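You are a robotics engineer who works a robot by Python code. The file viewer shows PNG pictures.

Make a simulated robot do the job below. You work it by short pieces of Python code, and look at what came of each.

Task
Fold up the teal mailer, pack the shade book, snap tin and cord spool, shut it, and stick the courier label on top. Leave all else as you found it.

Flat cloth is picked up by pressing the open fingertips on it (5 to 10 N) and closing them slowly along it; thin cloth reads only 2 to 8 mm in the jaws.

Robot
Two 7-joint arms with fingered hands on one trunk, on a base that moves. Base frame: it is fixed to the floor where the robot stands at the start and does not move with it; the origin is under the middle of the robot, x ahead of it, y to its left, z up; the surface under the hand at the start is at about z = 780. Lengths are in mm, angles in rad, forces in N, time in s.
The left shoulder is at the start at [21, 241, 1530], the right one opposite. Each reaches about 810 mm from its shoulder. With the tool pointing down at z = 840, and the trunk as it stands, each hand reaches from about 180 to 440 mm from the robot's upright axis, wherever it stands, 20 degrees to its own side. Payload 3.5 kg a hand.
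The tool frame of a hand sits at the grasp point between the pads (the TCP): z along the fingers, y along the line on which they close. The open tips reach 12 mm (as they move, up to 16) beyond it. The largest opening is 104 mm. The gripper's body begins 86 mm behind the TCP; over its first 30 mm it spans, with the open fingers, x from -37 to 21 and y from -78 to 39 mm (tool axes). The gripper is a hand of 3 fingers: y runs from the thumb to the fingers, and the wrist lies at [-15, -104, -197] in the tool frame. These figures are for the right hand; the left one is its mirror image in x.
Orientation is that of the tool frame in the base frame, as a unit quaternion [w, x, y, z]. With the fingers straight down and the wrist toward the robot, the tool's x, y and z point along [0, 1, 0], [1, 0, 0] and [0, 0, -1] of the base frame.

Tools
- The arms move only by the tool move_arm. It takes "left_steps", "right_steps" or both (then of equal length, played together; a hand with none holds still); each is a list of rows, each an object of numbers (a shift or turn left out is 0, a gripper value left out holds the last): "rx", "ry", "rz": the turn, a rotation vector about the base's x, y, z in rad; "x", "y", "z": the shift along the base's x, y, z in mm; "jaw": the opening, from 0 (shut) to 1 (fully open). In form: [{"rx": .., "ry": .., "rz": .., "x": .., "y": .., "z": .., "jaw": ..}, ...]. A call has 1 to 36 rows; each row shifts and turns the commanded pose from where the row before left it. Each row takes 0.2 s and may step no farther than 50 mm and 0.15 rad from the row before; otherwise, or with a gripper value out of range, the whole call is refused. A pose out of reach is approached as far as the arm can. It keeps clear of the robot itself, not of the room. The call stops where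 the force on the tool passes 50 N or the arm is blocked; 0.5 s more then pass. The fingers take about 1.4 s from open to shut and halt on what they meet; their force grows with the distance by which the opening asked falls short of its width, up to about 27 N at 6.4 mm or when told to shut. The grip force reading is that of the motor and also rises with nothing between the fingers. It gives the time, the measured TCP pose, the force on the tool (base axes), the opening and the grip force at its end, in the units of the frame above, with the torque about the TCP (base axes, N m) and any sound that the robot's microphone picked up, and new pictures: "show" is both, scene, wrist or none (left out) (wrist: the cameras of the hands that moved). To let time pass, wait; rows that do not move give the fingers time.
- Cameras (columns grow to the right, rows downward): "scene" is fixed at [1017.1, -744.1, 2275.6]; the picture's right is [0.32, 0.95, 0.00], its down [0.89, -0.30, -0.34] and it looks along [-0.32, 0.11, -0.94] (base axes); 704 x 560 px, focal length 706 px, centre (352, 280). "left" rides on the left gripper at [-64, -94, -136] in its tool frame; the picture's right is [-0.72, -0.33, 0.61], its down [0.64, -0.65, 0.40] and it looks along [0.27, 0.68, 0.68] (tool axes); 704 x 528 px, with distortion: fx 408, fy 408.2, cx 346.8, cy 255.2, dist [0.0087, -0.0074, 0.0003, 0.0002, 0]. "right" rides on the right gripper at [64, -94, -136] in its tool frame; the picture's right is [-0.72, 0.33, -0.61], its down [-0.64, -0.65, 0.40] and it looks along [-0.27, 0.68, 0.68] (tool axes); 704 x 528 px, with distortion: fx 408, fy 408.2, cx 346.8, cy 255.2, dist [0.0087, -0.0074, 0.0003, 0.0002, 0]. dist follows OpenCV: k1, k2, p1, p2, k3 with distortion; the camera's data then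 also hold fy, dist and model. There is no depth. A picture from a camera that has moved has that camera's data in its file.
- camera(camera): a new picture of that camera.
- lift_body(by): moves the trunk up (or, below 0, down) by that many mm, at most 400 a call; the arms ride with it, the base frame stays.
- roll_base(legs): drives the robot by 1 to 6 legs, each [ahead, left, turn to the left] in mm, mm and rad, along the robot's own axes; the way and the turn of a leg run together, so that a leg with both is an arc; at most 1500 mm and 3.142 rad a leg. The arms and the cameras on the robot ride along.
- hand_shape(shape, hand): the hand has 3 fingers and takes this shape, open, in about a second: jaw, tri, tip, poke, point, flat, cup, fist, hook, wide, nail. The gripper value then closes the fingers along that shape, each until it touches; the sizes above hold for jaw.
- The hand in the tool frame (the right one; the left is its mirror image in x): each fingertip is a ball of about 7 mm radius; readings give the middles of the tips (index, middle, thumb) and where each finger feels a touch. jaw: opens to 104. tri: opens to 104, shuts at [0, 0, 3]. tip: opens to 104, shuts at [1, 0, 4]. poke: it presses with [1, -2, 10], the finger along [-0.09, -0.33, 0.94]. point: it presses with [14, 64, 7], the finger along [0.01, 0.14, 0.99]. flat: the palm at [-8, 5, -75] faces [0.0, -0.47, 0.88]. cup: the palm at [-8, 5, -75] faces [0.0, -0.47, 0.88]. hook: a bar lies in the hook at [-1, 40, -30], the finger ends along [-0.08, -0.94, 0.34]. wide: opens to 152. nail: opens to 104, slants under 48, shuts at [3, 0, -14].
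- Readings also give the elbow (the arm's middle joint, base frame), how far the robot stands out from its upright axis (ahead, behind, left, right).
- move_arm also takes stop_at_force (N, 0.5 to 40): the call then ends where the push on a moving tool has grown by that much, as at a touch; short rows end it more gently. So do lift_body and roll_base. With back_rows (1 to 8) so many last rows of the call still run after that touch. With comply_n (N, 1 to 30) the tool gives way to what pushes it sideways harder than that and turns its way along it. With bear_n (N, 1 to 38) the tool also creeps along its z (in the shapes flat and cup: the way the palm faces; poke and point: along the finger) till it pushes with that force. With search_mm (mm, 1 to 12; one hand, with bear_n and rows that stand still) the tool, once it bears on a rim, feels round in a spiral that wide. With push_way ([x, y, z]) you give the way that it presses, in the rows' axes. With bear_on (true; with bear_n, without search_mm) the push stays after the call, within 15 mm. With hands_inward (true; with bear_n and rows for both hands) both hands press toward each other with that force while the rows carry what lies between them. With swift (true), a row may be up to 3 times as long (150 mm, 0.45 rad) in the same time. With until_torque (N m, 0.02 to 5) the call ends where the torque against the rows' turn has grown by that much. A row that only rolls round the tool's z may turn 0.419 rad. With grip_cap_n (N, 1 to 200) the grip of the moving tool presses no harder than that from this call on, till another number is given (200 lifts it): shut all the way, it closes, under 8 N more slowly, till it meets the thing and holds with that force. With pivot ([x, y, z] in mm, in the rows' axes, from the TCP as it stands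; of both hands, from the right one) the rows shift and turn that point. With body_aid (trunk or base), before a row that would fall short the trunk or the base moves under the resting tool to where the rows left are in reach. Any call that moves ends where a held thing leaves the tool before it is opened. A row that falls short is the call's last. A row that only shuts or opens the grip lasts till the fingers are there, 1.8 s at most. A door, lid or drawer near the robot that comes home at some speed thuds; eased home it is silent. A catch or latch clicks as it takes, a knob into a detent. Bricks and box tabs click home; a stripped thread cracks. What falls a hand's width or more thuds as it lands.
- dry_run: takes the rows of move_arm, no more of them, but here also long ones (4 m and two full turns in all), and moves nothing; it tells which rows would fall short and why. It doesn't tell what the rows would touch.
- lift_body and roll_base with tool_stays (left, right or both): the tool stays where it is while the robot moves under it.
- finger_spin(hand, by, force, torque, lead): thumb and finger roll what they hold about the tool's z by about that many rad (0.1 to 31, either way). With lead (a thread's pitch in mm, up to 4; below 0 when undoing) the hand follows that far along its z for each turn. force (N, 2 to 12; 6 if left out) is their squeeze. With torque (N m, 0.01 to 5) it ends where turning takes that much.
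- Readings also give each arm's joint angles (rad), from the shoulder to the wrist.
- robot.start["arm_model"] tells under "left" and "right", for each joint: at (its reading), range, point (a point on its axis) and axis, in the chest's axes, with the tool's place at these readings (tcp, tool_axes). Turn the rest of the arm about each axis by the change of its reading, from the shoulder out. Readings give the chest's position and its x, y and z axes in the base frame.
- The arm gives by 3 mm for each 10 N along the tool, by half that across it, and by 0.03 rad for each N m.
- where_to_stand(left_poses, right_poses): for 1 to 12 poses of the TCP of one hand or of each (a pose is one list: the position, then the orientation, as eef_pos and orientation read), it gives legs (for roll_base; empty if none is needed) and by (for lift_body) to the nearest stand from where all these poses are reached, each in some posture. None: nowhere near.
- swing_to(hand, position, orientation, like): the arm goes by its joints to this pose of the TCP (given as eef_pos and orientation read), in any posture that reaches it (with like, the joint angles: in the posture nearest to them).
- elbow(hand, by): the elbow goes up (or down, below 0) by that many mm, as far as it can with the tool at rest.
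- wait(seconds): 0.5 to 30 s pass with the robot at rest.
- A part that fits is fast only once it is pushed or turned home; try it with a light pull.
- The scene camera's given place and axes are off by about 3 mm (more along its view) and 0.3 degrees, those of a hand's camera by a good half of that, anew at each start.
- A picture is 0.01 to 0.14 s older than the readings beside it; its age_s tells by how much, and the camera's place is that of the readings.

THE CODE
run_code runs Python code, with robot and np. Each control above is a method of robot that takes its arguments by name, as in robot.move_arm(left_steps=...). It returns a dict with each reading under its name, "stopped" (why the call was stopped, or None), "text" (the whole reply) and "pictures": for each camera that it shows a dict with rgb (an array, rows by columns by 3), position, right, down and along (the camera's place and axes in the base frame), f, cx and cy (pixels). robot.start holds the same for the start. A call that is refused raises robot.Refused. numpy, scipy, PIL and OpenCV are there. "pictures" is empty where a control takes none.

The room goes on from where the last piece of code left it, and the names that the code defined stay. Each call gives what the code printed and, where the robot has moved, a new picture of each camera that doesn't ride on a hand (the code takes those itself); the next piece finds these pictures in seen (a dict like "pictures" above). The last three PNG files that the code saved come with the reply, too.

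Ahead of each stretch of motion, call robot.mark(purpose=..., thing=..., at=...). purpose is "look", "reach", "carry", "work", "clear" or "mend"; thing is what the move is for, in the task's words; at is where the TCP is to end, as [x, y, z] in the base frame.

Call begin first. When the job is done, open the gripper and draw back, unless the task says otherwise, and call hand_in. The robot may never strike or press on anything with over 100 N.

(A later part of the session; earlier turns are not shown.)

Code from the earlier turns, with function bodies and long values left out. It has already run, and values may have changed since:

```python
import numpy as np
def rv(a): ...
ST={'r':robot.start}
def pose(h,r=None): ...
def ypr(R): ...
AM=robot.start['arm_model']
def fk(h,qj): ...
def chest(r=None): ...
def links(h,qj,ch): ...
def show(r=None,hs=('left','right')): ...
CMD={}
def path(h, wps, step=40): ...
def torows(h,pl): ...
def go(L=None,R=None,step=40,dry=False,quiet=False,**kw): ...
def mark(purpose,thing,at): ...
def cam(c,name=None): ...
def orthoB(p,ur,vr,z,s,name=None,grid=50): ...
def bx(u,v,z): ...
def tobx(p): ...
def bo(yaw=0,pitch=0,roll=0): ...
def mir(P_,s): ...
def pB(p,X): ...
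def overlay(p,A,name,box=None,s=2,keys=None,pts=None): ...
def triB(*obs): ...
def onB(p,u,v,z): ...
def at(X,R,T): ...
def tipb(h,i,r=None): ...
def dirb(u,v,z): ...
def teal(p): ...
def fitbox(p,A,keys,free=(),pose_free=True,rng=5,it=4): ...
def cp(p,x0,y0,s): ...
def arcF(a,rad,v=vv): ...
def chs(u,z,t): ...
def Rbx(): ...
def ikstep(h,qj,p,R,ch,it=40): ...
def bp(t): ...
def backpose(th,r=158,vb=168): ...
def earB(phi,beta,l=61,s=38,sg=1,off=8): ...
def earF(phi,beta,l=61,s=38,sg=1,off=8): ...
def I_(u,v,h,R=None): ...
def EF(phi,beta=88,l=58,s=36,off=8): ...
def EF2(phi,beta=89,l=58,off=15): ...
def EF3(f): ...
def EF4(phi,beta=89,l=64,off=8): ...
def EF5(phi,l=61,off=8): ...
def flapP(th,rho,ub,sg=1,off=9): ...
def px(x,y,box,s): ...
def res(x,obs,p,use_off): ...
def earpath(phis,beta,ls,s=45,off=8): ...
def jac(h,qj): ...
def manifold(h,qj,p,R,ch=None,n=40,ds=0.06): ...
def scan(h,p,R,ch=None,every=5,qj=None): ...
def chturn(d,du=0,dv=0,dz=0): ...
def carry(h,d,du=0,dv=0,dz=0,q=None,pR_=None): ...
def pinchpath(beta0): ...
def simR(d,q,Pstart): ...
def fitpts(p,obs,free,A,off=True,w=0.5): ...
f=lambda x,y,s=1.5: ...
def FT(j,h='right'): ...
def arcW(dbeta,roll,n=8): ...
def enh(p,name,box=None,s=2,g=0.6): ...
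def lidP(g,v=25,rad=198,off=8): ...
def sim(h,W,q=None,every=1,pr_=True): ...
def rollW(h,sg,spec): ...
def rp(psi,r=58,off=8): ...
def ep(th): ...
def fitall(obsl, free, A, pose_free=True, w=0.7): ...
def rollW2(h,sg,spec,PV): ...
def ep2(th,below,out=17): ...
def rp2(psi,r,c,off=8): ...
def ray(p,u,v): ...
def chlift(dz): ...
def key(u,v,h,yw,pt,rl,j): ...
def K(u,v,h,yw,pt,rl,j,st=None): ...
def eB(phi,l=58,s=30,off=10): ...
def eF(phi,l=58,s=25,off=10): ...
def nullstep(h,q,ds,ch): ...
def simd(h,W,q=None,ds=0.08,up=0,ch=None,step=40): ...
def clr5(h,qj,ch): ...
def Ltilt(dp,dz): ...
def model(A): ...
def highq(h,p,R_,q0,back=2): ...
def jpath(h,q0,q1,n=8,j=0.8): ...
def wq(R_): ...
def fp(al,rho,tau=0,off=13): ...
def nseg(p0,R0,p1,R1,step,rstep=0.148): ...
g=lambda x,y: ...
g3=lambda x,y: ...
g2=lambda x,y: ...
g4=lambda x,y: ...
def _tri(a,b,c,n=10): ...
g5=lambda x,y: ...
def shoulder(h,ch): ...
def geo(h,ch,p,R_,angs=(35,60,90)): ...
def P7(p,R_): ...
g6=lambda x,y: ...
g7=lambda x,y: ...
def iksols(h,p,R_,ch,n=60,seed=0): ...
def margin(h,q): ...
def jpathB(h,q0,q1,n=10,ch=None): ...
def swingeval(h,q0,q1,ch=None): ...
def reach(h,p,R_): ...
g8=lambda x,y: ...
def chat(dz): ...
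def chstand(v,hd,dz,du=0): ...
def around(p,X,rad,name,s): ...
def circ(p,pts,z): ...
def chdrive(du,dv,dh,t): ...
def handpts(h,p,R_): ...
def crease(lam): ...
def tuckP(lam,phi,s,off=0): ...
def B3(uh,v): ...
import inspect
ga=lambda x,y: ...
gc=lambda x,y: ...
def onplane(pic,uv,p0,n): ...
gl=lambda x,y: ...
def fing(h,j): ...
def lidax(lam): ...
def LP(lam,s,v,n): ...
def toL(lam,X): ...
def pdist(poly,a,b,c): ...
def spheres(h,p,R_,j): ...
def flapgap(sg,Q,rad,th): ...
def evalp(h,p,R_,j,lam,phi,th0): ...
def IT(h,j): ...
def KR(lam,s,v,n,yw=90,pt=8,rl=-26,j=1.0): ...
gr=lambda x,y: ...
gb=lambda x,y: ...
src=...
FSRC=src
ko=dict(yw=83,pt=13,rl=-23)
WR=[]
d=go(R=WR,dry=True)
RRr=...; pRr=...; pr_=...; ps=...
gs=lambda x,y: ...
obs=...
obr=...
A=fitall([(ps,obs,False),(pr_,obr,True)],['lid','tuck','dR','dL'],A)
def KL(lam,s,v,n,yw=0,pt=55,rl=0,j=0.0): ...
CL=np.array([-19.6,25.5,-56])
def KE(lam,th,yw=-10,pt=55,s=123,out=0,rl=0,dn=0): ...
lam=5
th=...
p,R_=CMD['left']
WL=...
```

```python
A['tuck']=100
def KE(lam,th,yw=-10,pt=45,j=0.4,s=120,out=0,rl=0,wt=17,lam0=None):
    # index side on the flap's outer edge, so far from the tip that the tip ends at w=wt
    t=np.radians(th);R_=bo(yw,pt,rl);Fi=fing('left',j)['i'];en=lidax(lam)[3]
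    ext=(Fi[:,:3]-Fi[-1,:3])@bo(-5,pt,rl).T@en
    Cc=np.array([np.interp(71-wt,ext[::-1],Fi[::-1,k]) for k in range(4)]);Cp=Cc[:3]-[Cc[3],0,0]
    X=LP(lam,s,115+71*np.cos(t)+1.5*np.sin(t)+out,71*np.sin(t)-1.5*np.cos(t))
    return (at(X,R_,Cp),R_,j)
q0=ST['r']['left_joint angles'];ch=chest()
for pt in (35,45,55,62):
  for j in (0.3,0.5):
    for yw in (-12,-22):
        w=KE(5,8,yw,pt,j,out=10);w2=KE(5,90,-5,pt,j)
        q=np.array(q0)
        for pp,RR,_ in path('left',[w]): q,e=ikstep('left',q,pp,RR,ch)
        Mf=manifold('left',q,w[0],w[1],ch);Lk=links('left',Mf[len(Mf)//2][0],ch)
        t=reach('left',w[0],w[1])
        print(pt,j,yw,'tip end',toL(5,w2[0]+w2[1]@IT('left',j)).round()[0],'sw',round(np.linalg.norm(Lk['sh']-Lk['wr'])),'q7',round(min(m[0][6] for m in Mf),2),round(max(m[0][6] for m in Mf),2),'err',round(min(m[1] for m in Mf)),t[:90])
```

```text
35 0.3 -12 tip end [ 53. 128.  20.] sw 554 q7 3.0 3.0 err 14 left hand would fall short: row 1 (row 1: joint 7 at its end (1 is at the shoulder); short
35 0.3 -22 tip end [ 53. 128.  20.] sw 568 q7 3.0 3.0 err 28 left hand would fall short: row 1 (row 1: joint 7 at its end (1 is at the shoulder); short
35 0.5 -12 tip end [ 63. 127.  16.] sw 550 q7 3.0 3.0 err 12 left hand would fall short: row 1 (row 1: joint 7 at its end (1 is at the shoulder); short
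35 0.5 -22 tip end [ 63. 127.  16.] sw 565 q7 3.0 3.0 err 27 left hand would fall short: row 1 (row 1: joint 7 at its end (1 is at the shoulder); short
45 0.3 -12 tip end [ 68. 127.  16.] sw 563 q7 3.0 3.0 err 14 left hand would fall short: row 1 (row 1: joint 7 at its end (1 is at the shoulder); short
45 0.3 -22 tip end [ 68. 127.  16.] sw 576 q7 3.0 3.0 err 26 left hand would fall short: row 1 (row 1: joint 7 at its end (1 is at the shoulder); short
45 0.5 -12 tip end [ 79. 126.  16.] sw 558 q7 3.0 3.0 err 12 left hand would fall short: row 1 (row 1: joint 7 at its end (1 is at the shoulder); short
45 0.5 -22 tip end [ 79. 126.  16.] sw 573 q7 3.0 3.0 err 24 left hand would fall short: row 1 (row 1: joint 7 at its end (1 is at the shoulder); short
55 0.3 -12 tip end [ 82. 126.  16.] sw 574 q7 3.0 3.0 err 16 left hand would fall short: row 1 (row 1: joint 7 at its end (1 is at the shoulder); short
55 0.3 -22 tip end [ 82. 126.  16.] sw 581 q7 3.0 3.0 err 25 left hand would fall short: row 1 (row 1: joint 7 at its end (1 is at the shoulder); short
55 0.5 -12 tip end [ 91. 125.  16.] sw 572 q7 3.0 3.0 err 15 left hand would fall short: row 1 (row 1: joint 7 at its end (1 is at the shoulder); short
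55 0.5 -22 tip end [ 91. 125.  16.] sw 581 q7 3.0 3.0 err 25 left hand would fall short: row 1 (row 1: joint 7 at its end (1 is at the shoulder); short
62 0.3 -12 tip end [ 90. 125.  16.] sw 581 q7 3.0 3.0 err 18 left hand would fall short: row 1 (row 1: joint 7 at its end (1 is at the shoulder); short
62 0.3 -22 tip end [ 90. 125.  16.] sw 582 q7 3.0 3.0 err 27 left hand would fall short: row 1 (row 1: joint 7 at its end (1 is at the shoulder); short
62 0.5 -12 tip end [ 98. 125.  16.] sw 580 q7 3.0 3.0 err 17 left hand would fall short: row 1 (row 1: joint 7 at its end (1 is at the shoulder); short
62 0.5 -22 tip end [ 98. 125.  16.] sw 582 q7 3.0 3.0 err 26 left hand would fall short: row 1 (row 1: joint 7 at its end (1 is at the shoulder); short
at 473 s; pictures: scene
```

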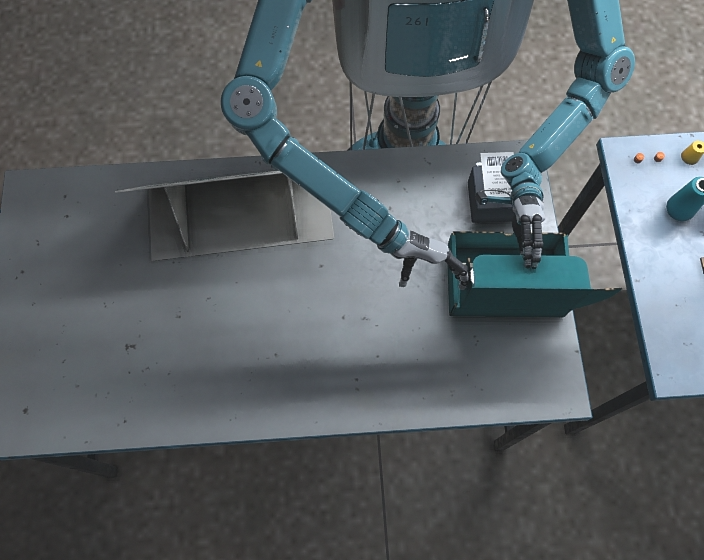

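```python
print(np.round(AM['left']['range'],2).tolist())
p,R_=CMD['left']
WL=[(p+dirb(1,0,12),R_,0.15),(p+dirb(4,0,29),R_,0.3),(p+dirb(-20,3,40),bo(-1,72),0.4),(p+dirb(-45,22,42),bo(-2,68),0.5)]
qa=sim('left',WL,pr_=False);print('qa',qa.round(2))
for k,(pp,RR,j) in enumerate(path('left',WL)): print(k,evalp('left',pp,RR,j,5,60,9)[1])
def swingchk(h,qa,qb,j,lam,phi,th,n=10):
    for t in np.linspace(0,1,n+1):
        q=qa*(1-t)+qb*t;tt,Rt,_,_=fk(h,q);pp=ch[1]@tt+ch[0];RR=ch[1]@Rt;Lk=links(h,q,ch)
        print(round(t,1),(tobx(pp)-[0,0,781.2]).round(),ypr(RR),'el',Lk['el'].round(),evalp(h,pp,RR,j,lam,phi,th)[1])
wp=KE(5,8,-10,42,0.5,out=30);wp=(wp[0]+dirb(-22,0,22),wp[1],wp[2]);wc=KE(5,8,-10,42,0.5,out=0)
for w in (wp,wc):
    sols=[q for q in iksols('left',w[0],w[1],ch,n=80) if q[5]>0 and abs(q[6])<2]
    Mf=manifold('left',sols[0],w[0],w[1],ch,ds=0.1)
    for q,e in Mf[::3]:
        Lk=links('left',q,ch);print(q.round(2),round(e),'el',Lk['el'].round(),'sw',round(np.linalg.norm(Lk['sh']-Lk['wr'])))
    print(reach('left',w[0],w[1]))
```

```text
[[-1.15, 2.97], [-0.4, 2.57], [-2.57, 2.57], [0.03, 2.51], [-2.86, 2.86], [-2.01, 2.01], [-3.0, 3.0]]
qa [ 0.32  0.68 -0.93  1.9  -1.39 -0.85  1.91]
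0 th 9 gap 114.3 by m36 s 170 w -101 | tuck 0.9 m22 lid 44.0 m36 box 89 cam0
1 th 9 gap 119.4 by m36 s 195 w -101 | tuck -2.3 i28 lid 50.4 t36 box 105 cam0
2 th 9 gap 132.7 by m36 s 209 w -95 | tuck 9.1 m36 lid 76.8 t36 box 125 cam0
3 th 9 gap 134.0 by m36 s 213 w -73 | tuck 28.0 m36 lid 99.0 m36 box 149 cam0
[ 1.38  0.73 -2.43  1.02  1.86  0.78  0.13] 0 el [-337.  562. 1227.] sw 534
[ 1.29  0.79 -2.21  1.02  1.72  0.68  0.1 ] 0 el [-352.  572. 1215.] sw 534
[ 1.19  0.83 -1.98  1.02  1.59  0.6   0.09] 0 el [-365.  578. 1202.] sw 534
[ 1.08  0.86 -1.76  1.02  1.44  0.52  0.1 ] 0 el [-378.  581. 1188.] sw 534
[ 0.97  0.86 -1.55  1.02  1.28  0.44  0.13] 0 el [-389.  581. 1174.] sw 534
[ 0.87  0.85 -1.35  1.02  1.1   0.38  0.2 ] 0 el [-398.  579. 1161.] sw 534
[ 0.79  0.84 -1.18  1.02  0.9   0.32  0.3 ] 0 el [-405.  576. 1149.] sw 534
[ 0.72  0.81 -1.03  1.02  0.68  0.28  0.42] 0 el [-411.  572. 1139.] sw 534
[ 0.67  0.79 -0.91  1.02  0.46  0.26  0.57] 0 el [-415.  567. 1130.] sw 534
[ 0.63  0.76 -0.81  1.02  0.24  0.24  0.73] 0 el [-419.  562. 1122.] sw 534
[ 0.59  0.74 -0.72  1.02  0.01  0.24  0.9 ] 0 el [-421.  557. 1115.] sw 534
[ 0.56  0.71 -0.63  1.02 -0.22  0.24  1.06] 0 el [-424.  552. 1108.] sw 534
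[ 0.53  0.68 -0.54  1.02 -0.45  0.26  1.23] 0 el [-425.  545. 1101.] sw 534
[ 0.51  0.64 -0.43  1.02 -0.68  0.28  1.38] 0 el [-427.  538. 1093.] sw 534
[ 0.48  0.59 -0.32  1.02 -0.91  0.33  1.52] 0 el [-428.  527. 1085.] sw 534
[ 0.46  0.52 -0.18  1.02 -1.14  0.39  1.62] 0 el [-427.  514. 1075.] sw 534
[ 0.45  0.44 -0.02  1.02 -1.35  0.47  1.69] 0 el [-424.  496. 1066.] sw 534
[ 0.46  0.34  0.15  1.02 -1.55  0.57  1.72] 0 el [-418.  474. 1058.] sw 534
[ 0.49  0.24  0.34  1.02 -1.73  0.68  1.7 ] 0 el [-408.  451. 1054.] sw 534
[ 0.53  0.15  0.53  1.02 -1.89  0.8   1.66] 0 el [-395.  429. 1055.] sw 534
[ 0.6   0.06  0.73  1.02 -2.05  0.9   1.6 ] 0 el [-379.  408. 1060.] sw 534
[ 0.68 -0.01  0.93  1.02 -2.2   1.    1.53] 0 el [-361.  391. 1071.] sw 534
[ 0.77 -0.07  1.13  1.02 -2.35  1.09  1.44] 0 el [-343.  379. 1085.] sw 534
[ 0.86 -0.1   1.33  1.02 -2.51  1.16  1.35] 0 el [-325.  371. 1102.] sw 534
[ 0.97 -0.12  1.54  1.02 -2.66  1.22  1.25] 0 el [-309.  369. 1121.] sw 534
[ 1.07 -0.11  1.74  1.02 -2.81  1.27  1.14] 0 el [-294.  372. 1142.] sw 534
left hand would fall short: row 1 (row 1: joint 7 at its end (1 is at the shoulder); short by 28.0 mm and 0.07 rad; another posture of the arm reaches the last pose; with body_aid the robot looks for a place from which the rows are in reach)
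[ 1.32  0.58 -2.5   0.87  1.97  0.8   0.17] 0 el [-315.  525. 1205.] sw 551
[ 1.25  0.64 -2.28  0.87  1.82  0.71  0.13] 0 el [-328.  536. 1195.] sw 551
[ 1.17  0.68 -2.05  0.87  1.66  0.63  0.11] 0 el [-340.  543. 1184.] sw 551
[ 1.08  0.7  -1.83  0.87  1.5   0.55  0.1 ] 0 el [-352.  547. 1171.] sw 551
[ 0.99  0.72 -1.62  0.87  1.33  0.48  0.13] 0 el [-362.  548. 1159.] sw 551
[ 0.91  0.71 -1.42  0.87  1.14  0.41  0.18] 0 el [-371.  547. 1147.] sw 551
[ 0.83  0.7  -1.24  0.87  0.93  0.36  0.26] 0 el [-379.  544. 1136.] sw 551
[ 0.77  0.68 -1.09  0.87  0.71  0.32  0.38] 0 el [-384.  540. 1126.] sw 551
[ 0.73  0.65 -0.95  0.87  0.49  0.29  0.51] 0 el [-389.  536. 1118.] sw 551
[ 0.69  0.63 -0.84  0.87  0.26  0.28  0.65] 0 el [-392.  531. 1111.] sw 551
[ 0.65  0.6  -0.73  0.87  0.03  0.27  0.81] 0 el [-395.  525. 1104.] sw 551
[ 0.62  0.57 -0.63  0.87 -0.21  0.27  0.96] 0 el [-397.  519. 1098.] sw 551
[ 0.6   0.54 -0.52  0.87 -0.44  0.29  1.11] 0 el [-399.  512. 1091.] sw 551
[ 0.57  0.5  -0.41  0.87 -0.67  0.31  1.25] 0 el [-400.  504. 1085.] sw 551
[ 0.55  0.45 -0.28  0.87 -0.91  0.35  1.37] 0 el [-401.  493. 1078.] sw 551
[ 0.54  0.39 -0.13  0.87 -1.13  0.41  1.46] 0 el [-400.  480. 1071.] sw 551
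[ 0.54  0.31  0.03  0.87 -1.35  0.49  1.52] 0 el [-397.  464. 1066.] sw 551
[ 0.55  0.23  0.22  0.87 -1.55  0.58  1.54] 0 el [-391.  446. 1062.] sw 551
[ 0.58  0.15  0.41  0.87 -1.74  0.67  1.53] 0 el [-383.  427. 1062.] sw 551
[ 0.62  0.07  0.61  0.87 -1.91  0.76  1.49] 0 el [-372.  409. 1066.] sw 551
[ 0.68  0.    0.82  0.87 -2.08  0.86  1.44] 0 el [-358.  393. 1073.] sw 551
[ 0.75 -0.05  1.03  0.87 -2.24  0.94  1.37] 0 el [-344.  381. 1084.] sw 551
[ 0.84 -0.09  1.24  0.87 -2.4   1.01  1.29] 0 el [-330.  373. 1097.] sw 551
[ 0.92 -0.11  1.46  0.87 -2.56  1.07  1.2 ] 0 el [-315.  369. 1113.] sw 551
[ 1.01 -0.11  1.67  0.87 -2.71  1.12  1.1 ] 0 el [-302.  370. 1130.] sw 551
left hand would fall short: row 1 (row 1: joint 7 at its end (1 is at the shoulder); short by 25.0 mm and 0.052 rad; another posture of the arm reaches the last pose; with body_aid the robot looks for a place from which the rows are in reach)
at 473 s; pictures: scene
```

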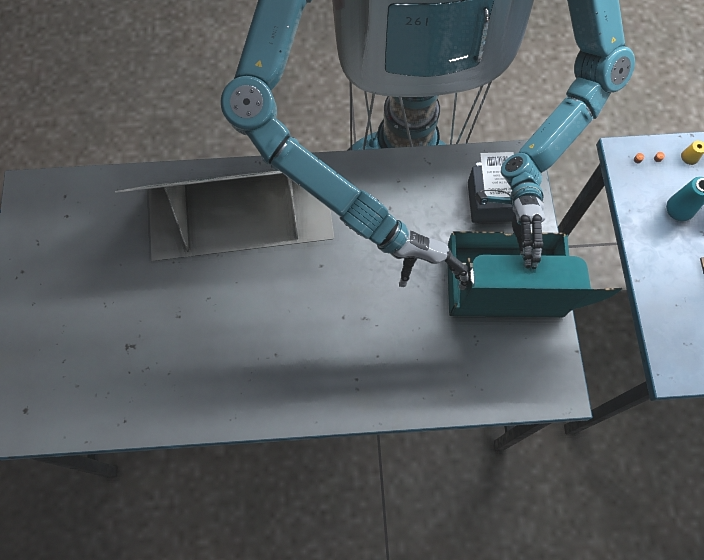

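```python
WL=[(p+dirb(1,0,12),R_,0.15),(p+dirb(4,0,29),R_,0.3),(p+dirb(-20,3,40),bo(-1,72),0.4),(p+dirb(-42,28,40),bo(-2,67),0.5),(bx(0,125,781.2+240),bo(-6,55),0.5)]
qa=sim('left',WL,pr_=False);print('qa',qa.round(2))
for k,(pp,RR,j) in enumerate(path('left',WL)): print(k,evalp('left',pp,RR,j,5,60,9)[1])
wp=KE(5,8,-10,43,0.5,out=28);wp=(wp[0]+dirb(-15,0,12),wp[1],wp[2])
qb,e=ikstep('left',[0.72,0.81,-1.03,1.02,0.68,0.28,0.42],wp[0],wp[1],ch,it=60);print(qb.round(2),e)
swingchk('left',qa,qb,0.5,5,60,9);print(swingeval('left',qa,qb)[1])
q=qb;th0=5
for th,yw,pt,rl in [(8,-10,43,0),(20,-10,43,0),(35,-9,44,0),(50,-8,45,0),(65,-7,46,0),(80,-6,47,0),(90,-5,48,0)]:
    w=KE(5,th,yw,pt,0.5,rl=rl);q,e=ikstep('left',q,w[0],w[1],ch);th0,t=evalp('left',*w,5,60,th0)
    print(th,toL(5,w[0]+w[1]@IT('left',.5)).round()[0],t,q.round(2),round(e))
```

```text
qa [ 0.32  1.   -0.84  1.88 -1.18 -0.6   2.1 ]
0 th 9 gap 114.3 by m36 s 170 w -101 | tuck 0.9 m22 lid 44.0 m36 box 89 cam0
1 th 9 gap 119.4 by m36 s 195 w -101 | tuck -2.3 i28 lid 50.4 t36 box 105 cam0
2 th 9 gap 132.7 by m36 s 209 w -95 | tuck 9.1 m36 lid 76.8 t36 box 125 cam0
3 th 9 gap 127.1 by m36 s 211 w -67 | tuck 23.9 m36 lid 94.9 m36 box 148 cam0
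4 th 9 gap 102.5 by m36 s 202 w -35 | tuck 17.1 m36 lid 87.5 m36 box 142 t36
5 th 9 gap 85.2 by m36 s 192 w -2 | tuck 15.2 m36 lid 80.8 m36 box 134 t36
6 th 9 gap 76.8 by m36 s 182 w 31 | tuck 22.0 i36 lid 77.0 m36 box 126 t36
[ 0.75  0.76 -1.06  0.92  0.66  0.35  0.45] 0.03306281769604272
0.0 [  0. 125. 240.] [-7.6 55.   0. ] el [-499.  607. 1138.] th 9 gap 76.8 by m36 s 182 w 31 | tuck 22.0 i36 lid 76.9 m36 box 126 t36
0.1 [  9. 141. 197.] [-7.1 46.7  2.2] el [-490.  603. 1135.] th 9 gap 49.7 by m36 s 137 w 44 | tuck 44.7 i22 lid 60.4 i36 box 88 t36
0.2 [ 13. 153. 161.] [-8.  39.6  3.4] el [-481.  598. 1132.] th 9 gap 37.6 by m36 s 99 w 53 | tuck 63.6 m12 lid 54.5 i36 box 60 t36
0.3 [ 16. 161. 133.] [-9.8 33.9  3.4] el [-471.  594. 1130.] th 9 gap 29.1 by m36 s 68 w 59 | tuck 80.3 i0 lid 52.0 i36 box 44 t36
0.4 [ 20. 166. 112.] [-11.8  30.1   2.6] el [-462.  590. 1129.] th 9 gap 22.4 by m36 s 46 w 62 | tuck 88.5 palm0 lid 50.0 i36 box 40 t36
0.5 [ 26. 170. 100.] [-13.8  28.2   1.2] el [-452.  585. 1128.] th 9 gap 15.5 by m24 s 52 w 64 | tuck 93.5 palm0 lid 47.3 i36 box 39 i36
0.6 [ 35. 174.  95.] [-15.3  28.2  -0.2] el [-441.  580. 1128.] th 9 gap 7.1 by m24 s 48 w 66 | tuck 95.6 palm0 lid 45.0 i36 box 39 i36
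0.7 [ 48. 180.  98.] [-16.1  30.   -1.3] el [-431.  575. 1129.] th 49 gap 0.4 by i5 s 85 w 79 | tuck 95.1 palm0 lid 46.0 i36 box 46 i36
0.8 [ 64. 191. 107.] [-16.   33.3  -1.7] el [-421.  570. 1130.] th 35 gap 0.4 by i6 s 92 w 79 | tuck 94.2 i0 lid 54.6 i36 box 61 i36
0.9 [ 82. 207. 121.] [-14.6  37.8  -1.3] el [-410.  565. 1131.] th 9 gap 3.4 by i11 s 95 w 85 | tuck 96.7 i0 lid 72.1 i24 box 80 t36
1.0 [101. 230. 140.] [-11.6  43.    0. ] el [-400.  560. 1134.] th 9 gap 26.4 by i7 s 124 w 108 | tuck 107.3 i5 lid 96.2 i12 box 94 cam0
88.28364214843594
8 [ 76. 191. -47.] th 14 gap 0.4 by i1 s 125 w 82 | tuck 81.7 i0 lid 68.6 i6 box 70 cam0 [ 0.76  0.67 -1.04  0.86  0.66  0.33  0.4 ] 0
20 [ 76. 188. -33.] th 23 gap 0.5 by i2 s 123 w 81 | tuck 81.8 i3 lid 64.9 i11 box 70 cam0 [ 0.68  0.71 -0.96  0.98  0.69  0.29  0.32] 0
35 [ 77. 180. -16.] th 36 gap 0.0 by i3 s 122 w 80 | tuck 79.3 i0 lid 56.7 i21 box 65 t36 [ 0.54  0.71 -0.78  1.11  0.73  0.23  0.17] 0
50 [ 79. 169.  -2.] th 51 gap 0.5 by i3 s 122 w 79 | tuck 74.4 i0 lid 45.2 i32 box 55 t36 [ 0.41  0.67 -0.61  1.22  0.75  0.17  0.04] 0
65 [ 80. 154.   9.] th 66 gap 1.0 by i4 s 121 w 75 | tuck 68.4 i12 lid 31.6 i36 box 43 t36 [ 0.31  0.6  -0.47  1.31  0.74  0.11 -0.07] 0
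80 [ 81. 137.  15.] th 81 gap 1.1 by i4 s 121 w 73 | tuck 61.3 m12 lid 18.3 i36 box 32 t36 [ 0.24  0.52 -0.36  1.37  0.71  0.07 -0.15] 0
90 [ 83. 126.  16.] th 91 gap 1.2 by i4 s 121 w 72 | tuck 54.5 m12 lid 11.0 i36 box 28 t36 [ 0.21  0.45 -0.3   1.4   0.67  0.06 -0.2 ] 0
at 473 s; pictures: none, as the robot has not moved
```

```python
W0=WL[:4]
def txt(h,W):
    t=robot.dry_run(**{h+'_steps':torows(h,path(h,W))})['text'].split('\n')[0];return t[:170]
wp=KE(5,8,-10,43,0.5,out=14)
for pm in (20,25,30,35):
  for ym in (-15,0):
    W=W0+[(bx(0,125,781.2+235),bo(ym/2,pm+14),0.5),(bx(30,205,781.2+200),bo(ym,pm),0.5),(bx(80,225,781.2+160),bo(-10,pm+3),0.5),wp]
    print(pm,ym,len(path('left',W)),txt('left',W))
```

```text
20 -15 16 every row is in reach
20 0 16 every row is in reach
25 -15 15 every row is in reach
25 0 15 every row is in reach
30 -15 14 every row is in reach
30 0 14 every row is in reach
35 -15 14 every row is in reach
35 0 14 every row is in reach
at 473 s; pictures: scene
```

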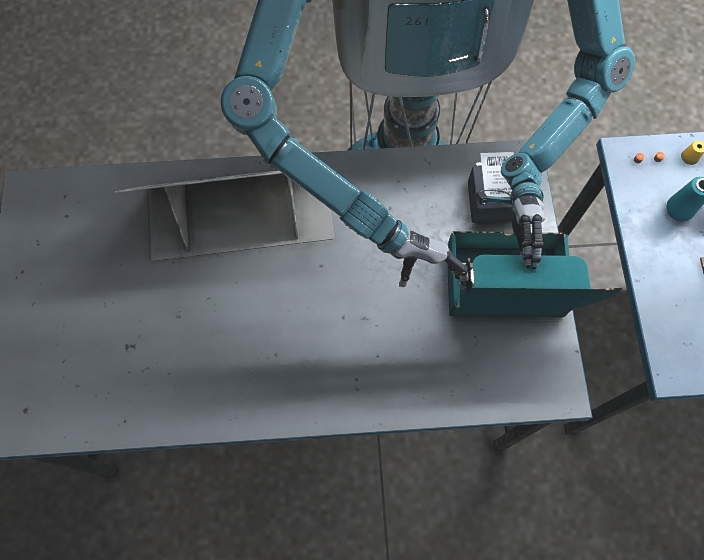

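```python
WL=W0+[(bx(-5,125,781.2+240),bo(-5,48),0.5),(bx(30,208,781.2+200),bo(-9,34),0.5),(bx(80,226,781.2+160),bo(-10,38),0.5),wp]
for k,(pp,RR,j) in enumerate(path('left',WL)): print(k,(tobx(pp)-[0,0,781.2]).round(),evalp('left',pp,RR,j,5,60,9)[1])
SW=[KE(5,th,yw,pt,0.5) for th,yw,pt in [(8,-10,43),(20,-10,43),(35,-9,44),(50,-8,45),(65,-7,46),(80,-6,47),(90,-5,48)]]
CW=[KL(l,83,125,16,-5,pt,0,0.5) for l,pt in [(-10,52),(-25,56),(-40,56)]]
print(txt('left',WL+SW+CW))
sim('left',WL+SW+CW,every=2)
```

```text
0 [ 43.  -6. 238.] th 9 gap 114.3 by m36 s 170 w -101 | tuck 0.9 m22 lid 44.0 m36 box 89 cam0
1 [ 46.  -6. 255.] th 9 gap 119.4 by m36 s 195 w -101 | tuck -2.3 i28 lid 50.4 t36 box 105 cam0
2 [ 22.  -3. 266.] th 9 gap 132.7 by m36 s 209 w -95 | tuck 9.1 m36 lid 76.8 t36 box 125 cam0
3 [ -0.  22. 266.] th 9 gap 127.1 by m36 s 211 w -67 | tuck 23.9 m36 lid 94.9 m36 box 148 cam0
4 [ -2.  56. 257.] th 9 gap 102.6 by m36 s 201 w -34 | tuck 17.4 m36 lid 87.7 m36 box 142 t36
5 [ -3.  91. 249.] th 9 gap 85.5 by m36 s 190 w -1 | tuck 16.6 m36 lid 81.3 m36 box 135 t36
6 [ -5. 125. 240.] th 9 gap 77.4 by m36 s 179 w 32 | tuck 24.7 i36 lid 78.2 m36 box 129 t36
7 [  7. 153. 227.] th 9 gap 57.5 by m36 s 165 w 56 | tuck 38.0 i34 lid 67.5 i36 box 120 t36
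8 [ 18. 180. 213.] th 9 gap 37.8 by m36 s 150 w 80 | tuck 58.3 i21 lid 70.3 i36 box 119 t36
9 [ 30. 208. 200.] th 9 gap 25.1 by i36 s 136 w 88 | tuck 82.0 i12 lid 83.9 i36 box 125 t36
10 [ 55. 217. 180.] th 9 gap 13.2 by i36 s 119 w 93 | tuck 90.6 i5 lid 84.2 i36 box 117 t36
11 [ 80. 226. 160.] th 9 gap 21.6 by i15 s 127 w 102 | tuck 100.5 i0 lid 91.4 i24 box 112 t36
12 [ 98. 221. 144.] th 9 gap 17.2 by i8 s 126 w 98 | tuck 97.4 i0 lid 87.0 i12 box 99 cam0
13 [116. 216. 128.] th 9 gap 12.9 by i2 s 123 w 95 | tuck 94.7 i0 lid 82.6 i7 box 77 cam0
every row is in reach
0 [ 43.  -6. 238.] camB [-179.  228.  969.] el [-439.  487. 1054.] toOther 220 sw 456 clr 307 e 0 [ 0.43  0.49 -1.01  1.55 -1.62 -0.92  2.14]
2 [ 22.  -3. 266.] camB [-201.  233. 1000.] el [-456.  507. 1059.] toOther 221 sw 418 clr 306 e 0 [ 0.38  0.56 -0.96  1.74 -1.51 -0.88  1.99]
4 [ -2.  56. 257.] camB [-231.  299. 1023.] el [-487.  568. 1095.] toOther 282 sw 374 clr 370 e 0 [ 0.31  0.81 -0.88  1.95 -1.18 -0.76  1.87]
6 [ -5. 125. 240.] camB [-234.  374. 1042.] el [-496.  615. 1152.] toOther 352 sw 370 clr 444 e 0 [ 0.36  1.05 -0.85  1.97 -0.83 -0.6   1.82]
8 [ 18. 180. 213.] camB [-205.  436. 1042.] el [-480.  626. 1178.] toOther 403 sw 415 clr 506 e 0 [ 0.53  1.12 -0.93  1.76 -0.59 -0.33  1.76]
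10 [ 55. 217. 180.] camB [-166.  476. 1016.] el [-454.  605. 1156.] toOther 428 sw 476 clr 550 e 0 [ 0.59  0.98 -0.88  1.43 -0.6  -0.06  1.71]
12 [ 98. 221. 144.] camB [-127.  481.  968.] el [-422.  535. 1094.] toOther 430 sw 534 clr 564 e 0 [ 0.53  0.63 -0.47  1.02 -0.75  0.25  1.46]
14 [116. 202. 128.] camB [-111.  462.  945.] el [-401.  496. 1080.] toOther 413 sw 552 clr 548 e 0 [ 0.56  0.46 -0.32  0.85 -0.76  0.35  1.26]
16 [ 86. 190. 132.] camB [-142.  448.  946.] el [-443.  509. 1065.] toOther 407 sw 523 clr 532 e 0 [ 0.4   0.52 -0.31  1.11 -0.76  0.23  1.31]
18 [ 62. 163. 136.] camB [-167.  416.  944.] el [-477.  498. 1047.] toOther 386 sw 495 clr 497 e 0 [ 0.25  0.48 -0.26  1.31 -0.77  0.12  1.27]
20 [ 55. 134. 138.] camB [-174.  381.  941.] el [-491.  470. 1031.] toOther 358 sw 482 clr 462 e 0 [ 0.19  0.38 -0.2   1.4  -0.81  0.06  1.2 ]
22 [ 18. 133. 120.] camB [-212.  382.  899.] el [-519.  402. 1008.] toOther 387 sw 490 clr 461 e 0 [ 0.07  0.12  0.14  1.34 -0.84  0.43  0.93]
23 [  1. 133. 105.] camB [-228.  382.  884.] el [-528.  395. 1007.] toOther 394 sw 493 clr 461 e 0 [ 0.04  0.09  0.18  1.32 -0.83  0.49  0.89]
at 473 s; pictures: scene
```

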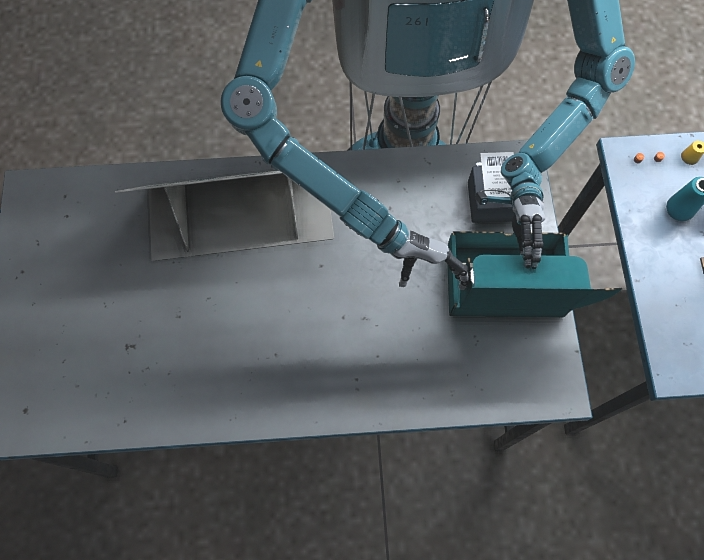

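```python
W1=[(p+dirb(0,0,4),R_,0.08),(p+dirb(1,0,14),R_,0.18),(p+dirb(4,0,30),R_,0.3),(p+dirb(-20,3,41),bo(-1,72),0.4),(p+dirb(-42,28,40),bo(-2,67),0.5)]
WR=[KR(4,112,-139,27,**ko),KR(4,112,-150,25,**ko)]+[(None,None,None)]*3
print(len(path('left',W1)),len(path('right',WR)))
mark('clear','teal mailer: tuck flap',W1[-1][0])
r=go(L=W1,R=WR);print(r['right_touch'] if 'right_touch' in r else None)
pr_=cam('right');ps=cam('scene');pl_=cam('left');A.update(lid=-0.5,tuck=58,dR=50);overlay(pr_,A,'r.png',s=1.6,keys=['lid','tuck','dR','dL','oR'])
overlay(ps,A,'s.png',(400,210,640,340),4,keys=['lid','tuck','dR','dL','F','B']);overlay(pl_,A,'l.png',s=1.5,keys=['lid','tuck','dR','dL'])
```

```text
5 5
t 474.3 stopped: None {}
L [ -61.3  316.5 1048.1] ypr [-3.7 67.6 -0.1] F [ 0.2 -0.3  0.6] w 40.6 gf 0.1 jaw el [-478.  539. 1071.] clr 334
   tips [[-47.1, 310.9, 1074.2], [-46.0, 326.6, 1073.0], [-69.9, 316.7, 1018.1]] q [0.32, 0.69, -0.92, 1.89, -1.38, -0.83, 1.92]
R [  5.2  84.1 962.4] ypr [ 81.2  13.1 -23.1] F [-0.1  0.1  0.5] w 102.0 gf 0.0 jaw el [-262. -241. 1198.] clr 80
   tips [[4.7, 142.0, 969.7], [20.2, 140.2, 975.5], [2.5, 25.8, 947.9]] q [1.2, 0.57, -1.5, 1.35, 1.7, -0.45, -1.05]
   extra {'right_touch': [[10.9, 63.9, -2.0], None, None], "left joints allow a turn about the tool's z of": [2.269, -1.745], "right joints allow a turn about the tool's z of": [0.0, -2.269], 'stops so far': 1}
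[[10.9, 63.9, -2.0], None, None]
at 475 s; pictures: scene, r.png, s.png, l.png
```

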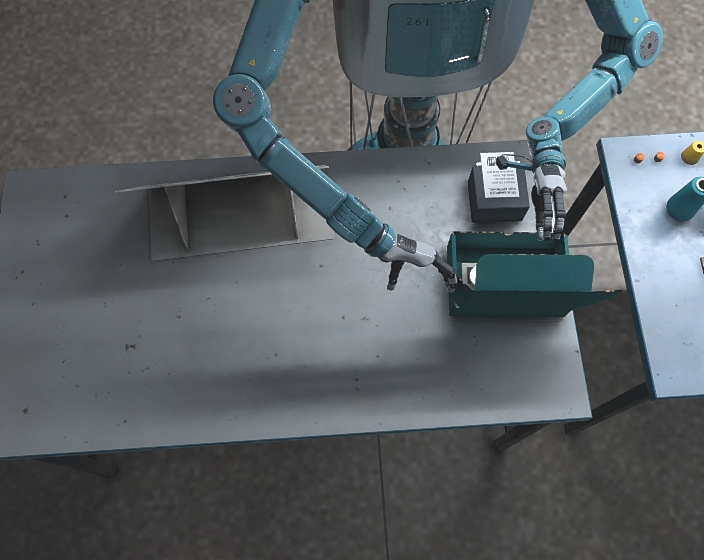

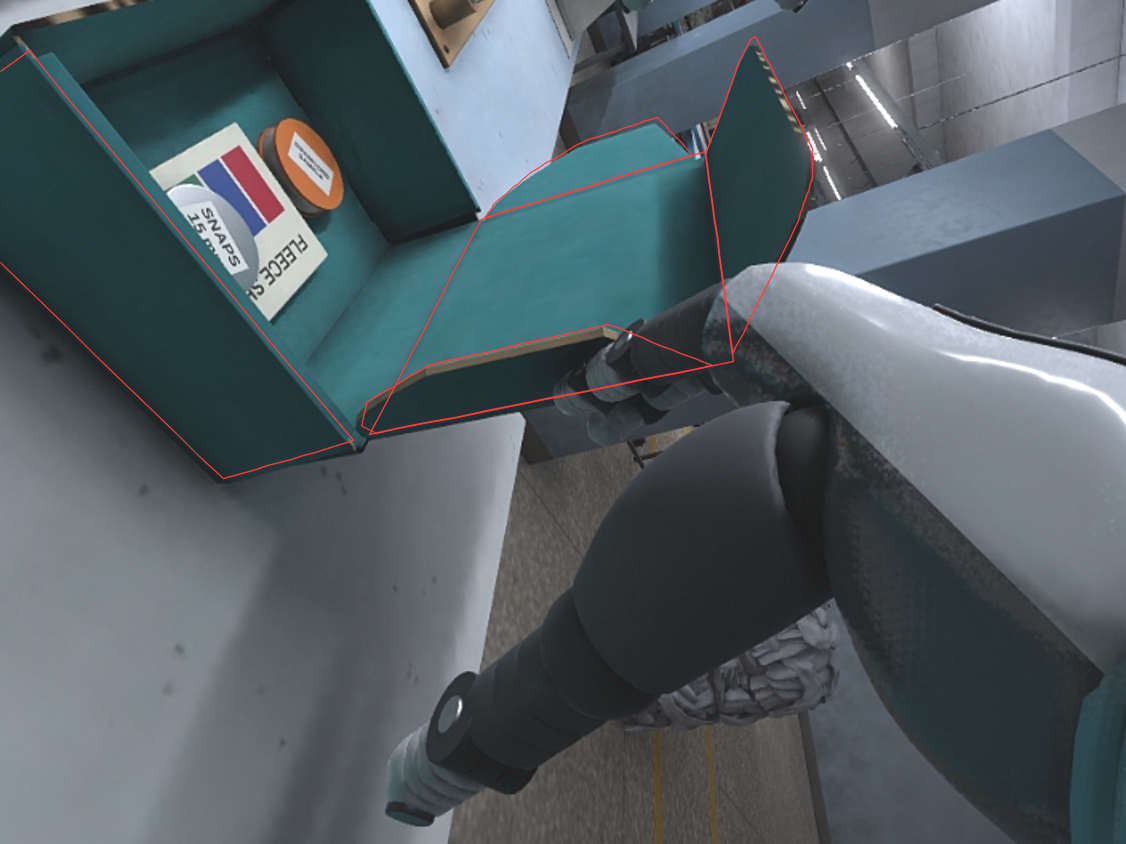

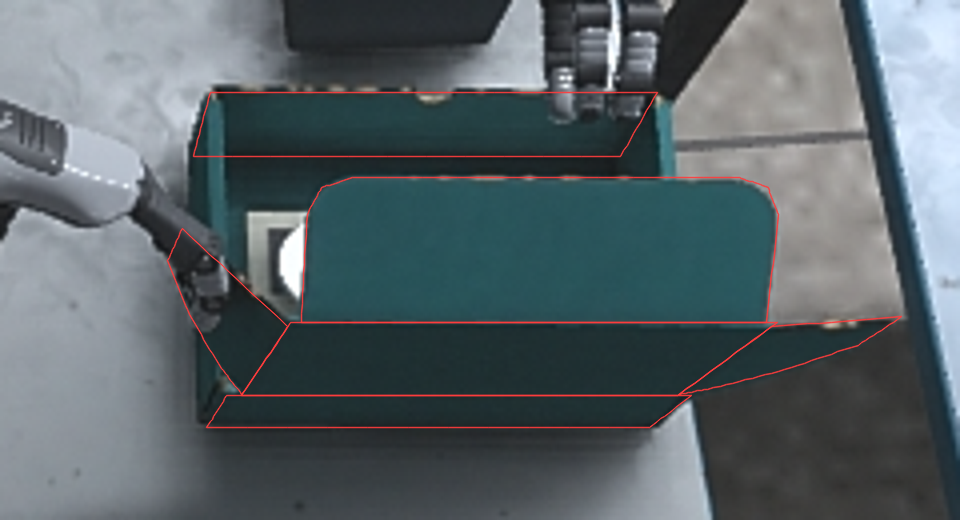

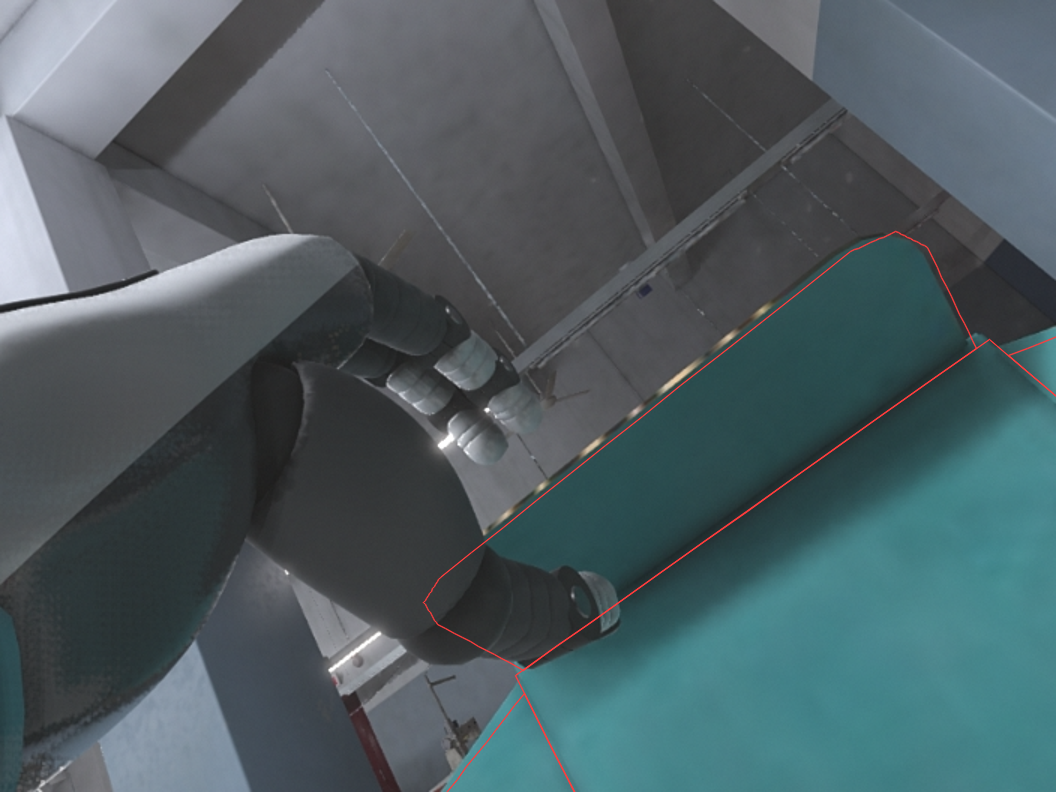

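```python
wp=KE(5,8,-10,43,0.5,out=10)
WL=[(bx(-5,125,781.2+240),bo(-5,48),0.5),(bx(30,210,781.2+200),bo(-9,34),0.5),(bx(80,226,781.2+160),bo(-10,38),0.5),wp]
t=txt('left',WL+SW+CW);print(t)
if 'every row' in t:
    mark('reach','teal mailer: left dust flap',wp[0])
    r=go(L=WL);print(r['left_fingertips'])
    ps=cam('scene');pl_=cam('left');pLl,RLl=pose('left')
    X,rad,nm=spheres('left',pLl,RLl,0.5)
    overlay(ps,A,'s.png',(480,210,660,340),5,keys=['lid','tuck','dL'],pts=list(X[:37:12])+list(X[37:74:12]));overlay(pl_,A,'l.png',s=1.5,keys=['lid','tuck','dR','dL','oL'],pts=list(X[:37:12])+list(X[74:111:12]))
    print(evalp('left',pLl,RLl,0.5,5,57,8)[1])
```

```text
every row is in reach
t 477.0 stopped: None {}
L [ 60.7 503.5 911.5] ypr [-11.8  43.3   0.1] F [ 0.4  0.  -0.1] w 50.8 gf 0.0 jaw el [-397.  500. 1084.] clr 549
   tips [[86.9, 493.0, 931.2], [90.0, 509.0, 931.3], [38.9, 508.9, 886.3]] q [0.58, 0.47, -0.31, 0.81, -0.74, 0.4, 1.23]
   extra {'right_touch': [[10.7, 63.8, -1.3], None, None], "left joints allow a turn about the tool's z of": [0.524, -2.967], 'stops so far': 1}
[[-4.9, 33.7, 4.7], [11.4, 33.6, 4.5], [0.8, -33.7, 2.9]]
th 8 gap 10.5 by i3 s 123 w 92 | tuck 92.2 i1 lid 80.5 i7 box 77 cam0
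at 477 s; pictures: scene, s.png, l.png
```

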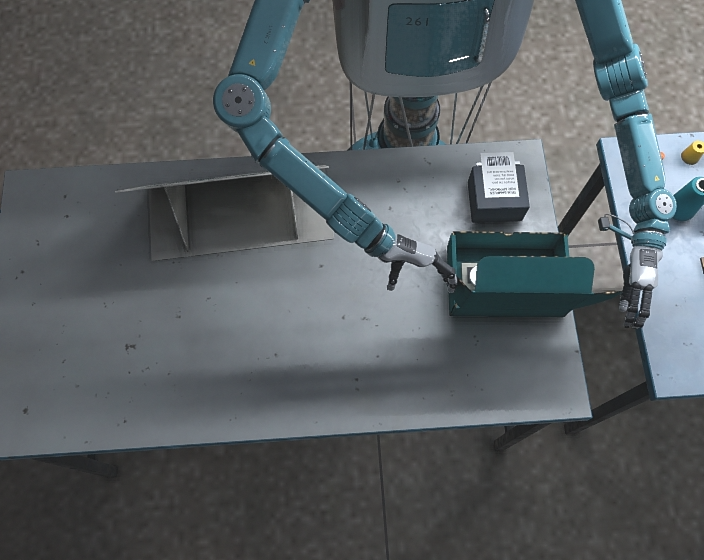

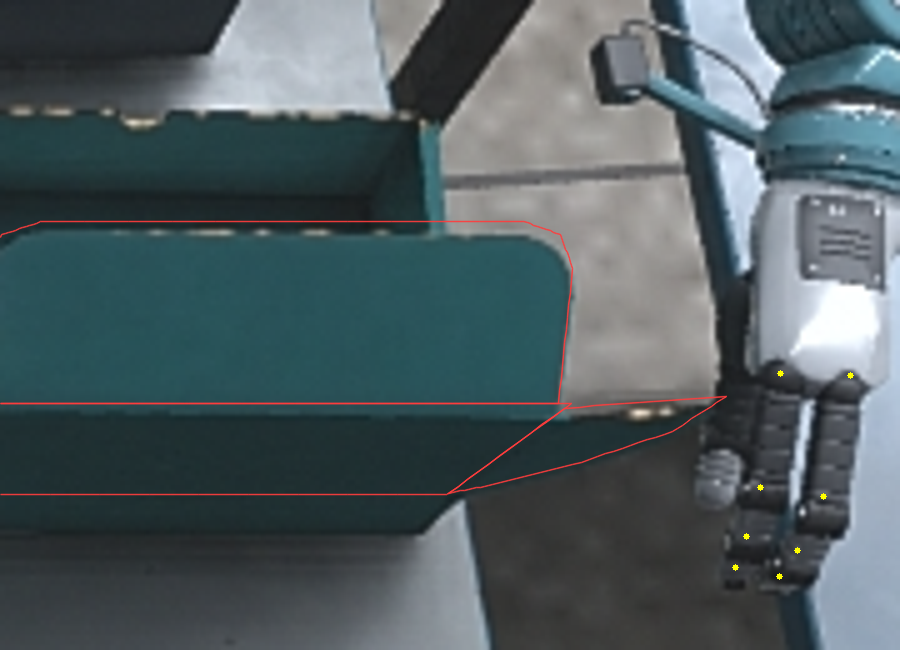

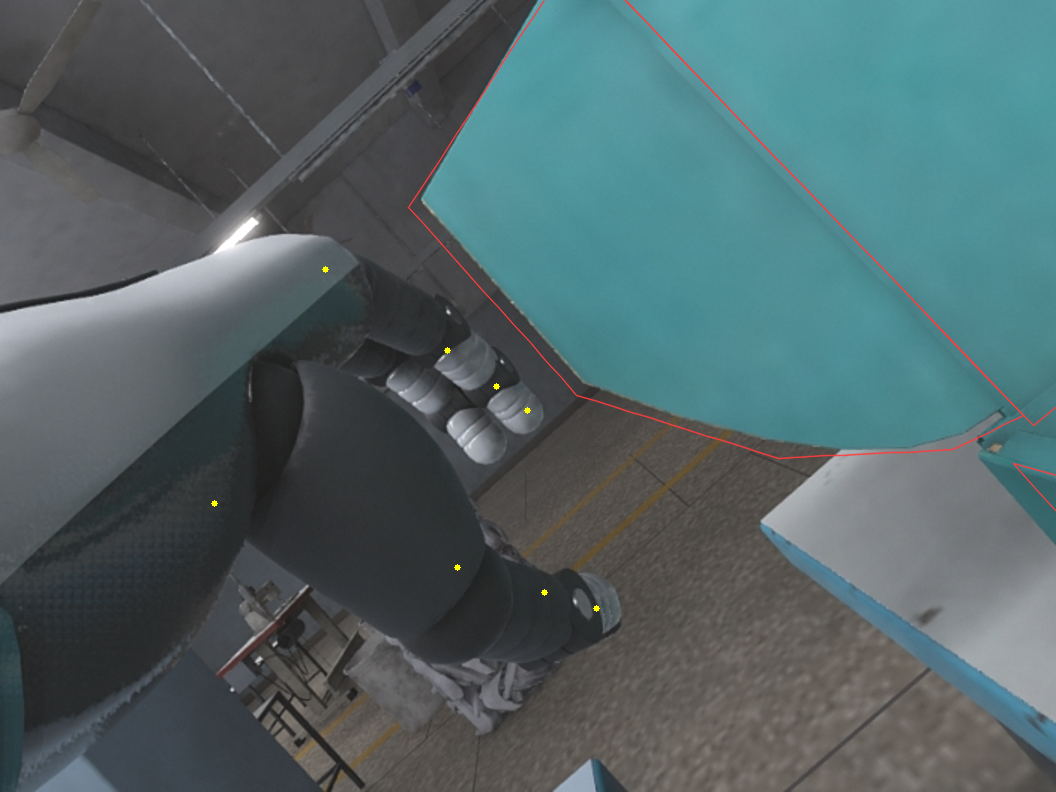

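```python
pr_=cam('right');gs=lambda x,y:px(x,y,(480,210),5);gl=lambda x,y:px(x,y,(0,0),1.5)
obs=[(('B',3),gs(421,534)),(('F',2),gs(424,116)),(('dL',4),gs(724,403)),(('tuck',7),gs(562,418)),(('tuck',4),gs(522,234))]
obl=[(('dL',4),gl(422,200)),(('dL',3),gl(583,383)),(('dL',0),gl(1003,410))]
A=fitall([(ps,obs,False),(pl_,obl,True)],['lid','tuck','dL'],A,pose_free=False)
overlay(pr_,A,'r.png',s=1.6,keys=['lid','tuck','dR','dL','oR'])
lam=90-A['B']-A['lid'];print('lam',lam)
pRr,RRr=pose('right');print(toL(lam,pRr+RRr@IT('right',1)),evalp('right',pRr,RRr,1,lam,57,30)[1])
for v,n in [(-138,30),(-128,29),(-123,27),(-120,26),(-118,26)]:
    print(v,n,evalp('right',*KR(lam,112,v,n,**ko),lam,57,40)[1])
```

```text
c [-62.1 293.6] yaw -1.62 {'lid': -2.9, 'tuck': 64.0, 'dL': 13.1} off [ 6.3 -1.5 -0.1] res [-1.9 -0.1 -0.6 -0.2 -0.1 -1.9 -0.5  0.4 -0.2  0.3  4.4 -1.  -0.  -0.8
  1.  -0.5  0.1  1.3 -0.7]
lam 7.587739927000518
[[ 108.6525236  -149.09137671   31.06117208]] th 53 gap 0.0 by i36 s 109 w 45 | tuck 38.1 m12 lid 30.0 m36 box 107 i36
-138 30 th 66 gap 0.2 by m22 s 142 w 34 | tuck 26.6 m12 lid 19.6 m36 box 108 i36
-128 29 th 85 gap 0.3 by m24 s 138 w 25 | tuck 18.0 m12 lid 11.1 m36 box 108 i36
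-123 27 th 97 gap 0.1 by m24 s 138 w 21 | tuck 13.6 m12 lid 6.3 m36 box 107 i36
-120 26 th 106 gap 0.1 by m24 s 138 w 19 | tuck 11.1 m12 lid 3.8 m36 box 107 i36
-118 26 th 118 gap 0.0 by m36 s 120 w 8 | tuck 9.9 m12 lid 2.9 m36 box 107 i36
at 477 s; pictures: r.png
```

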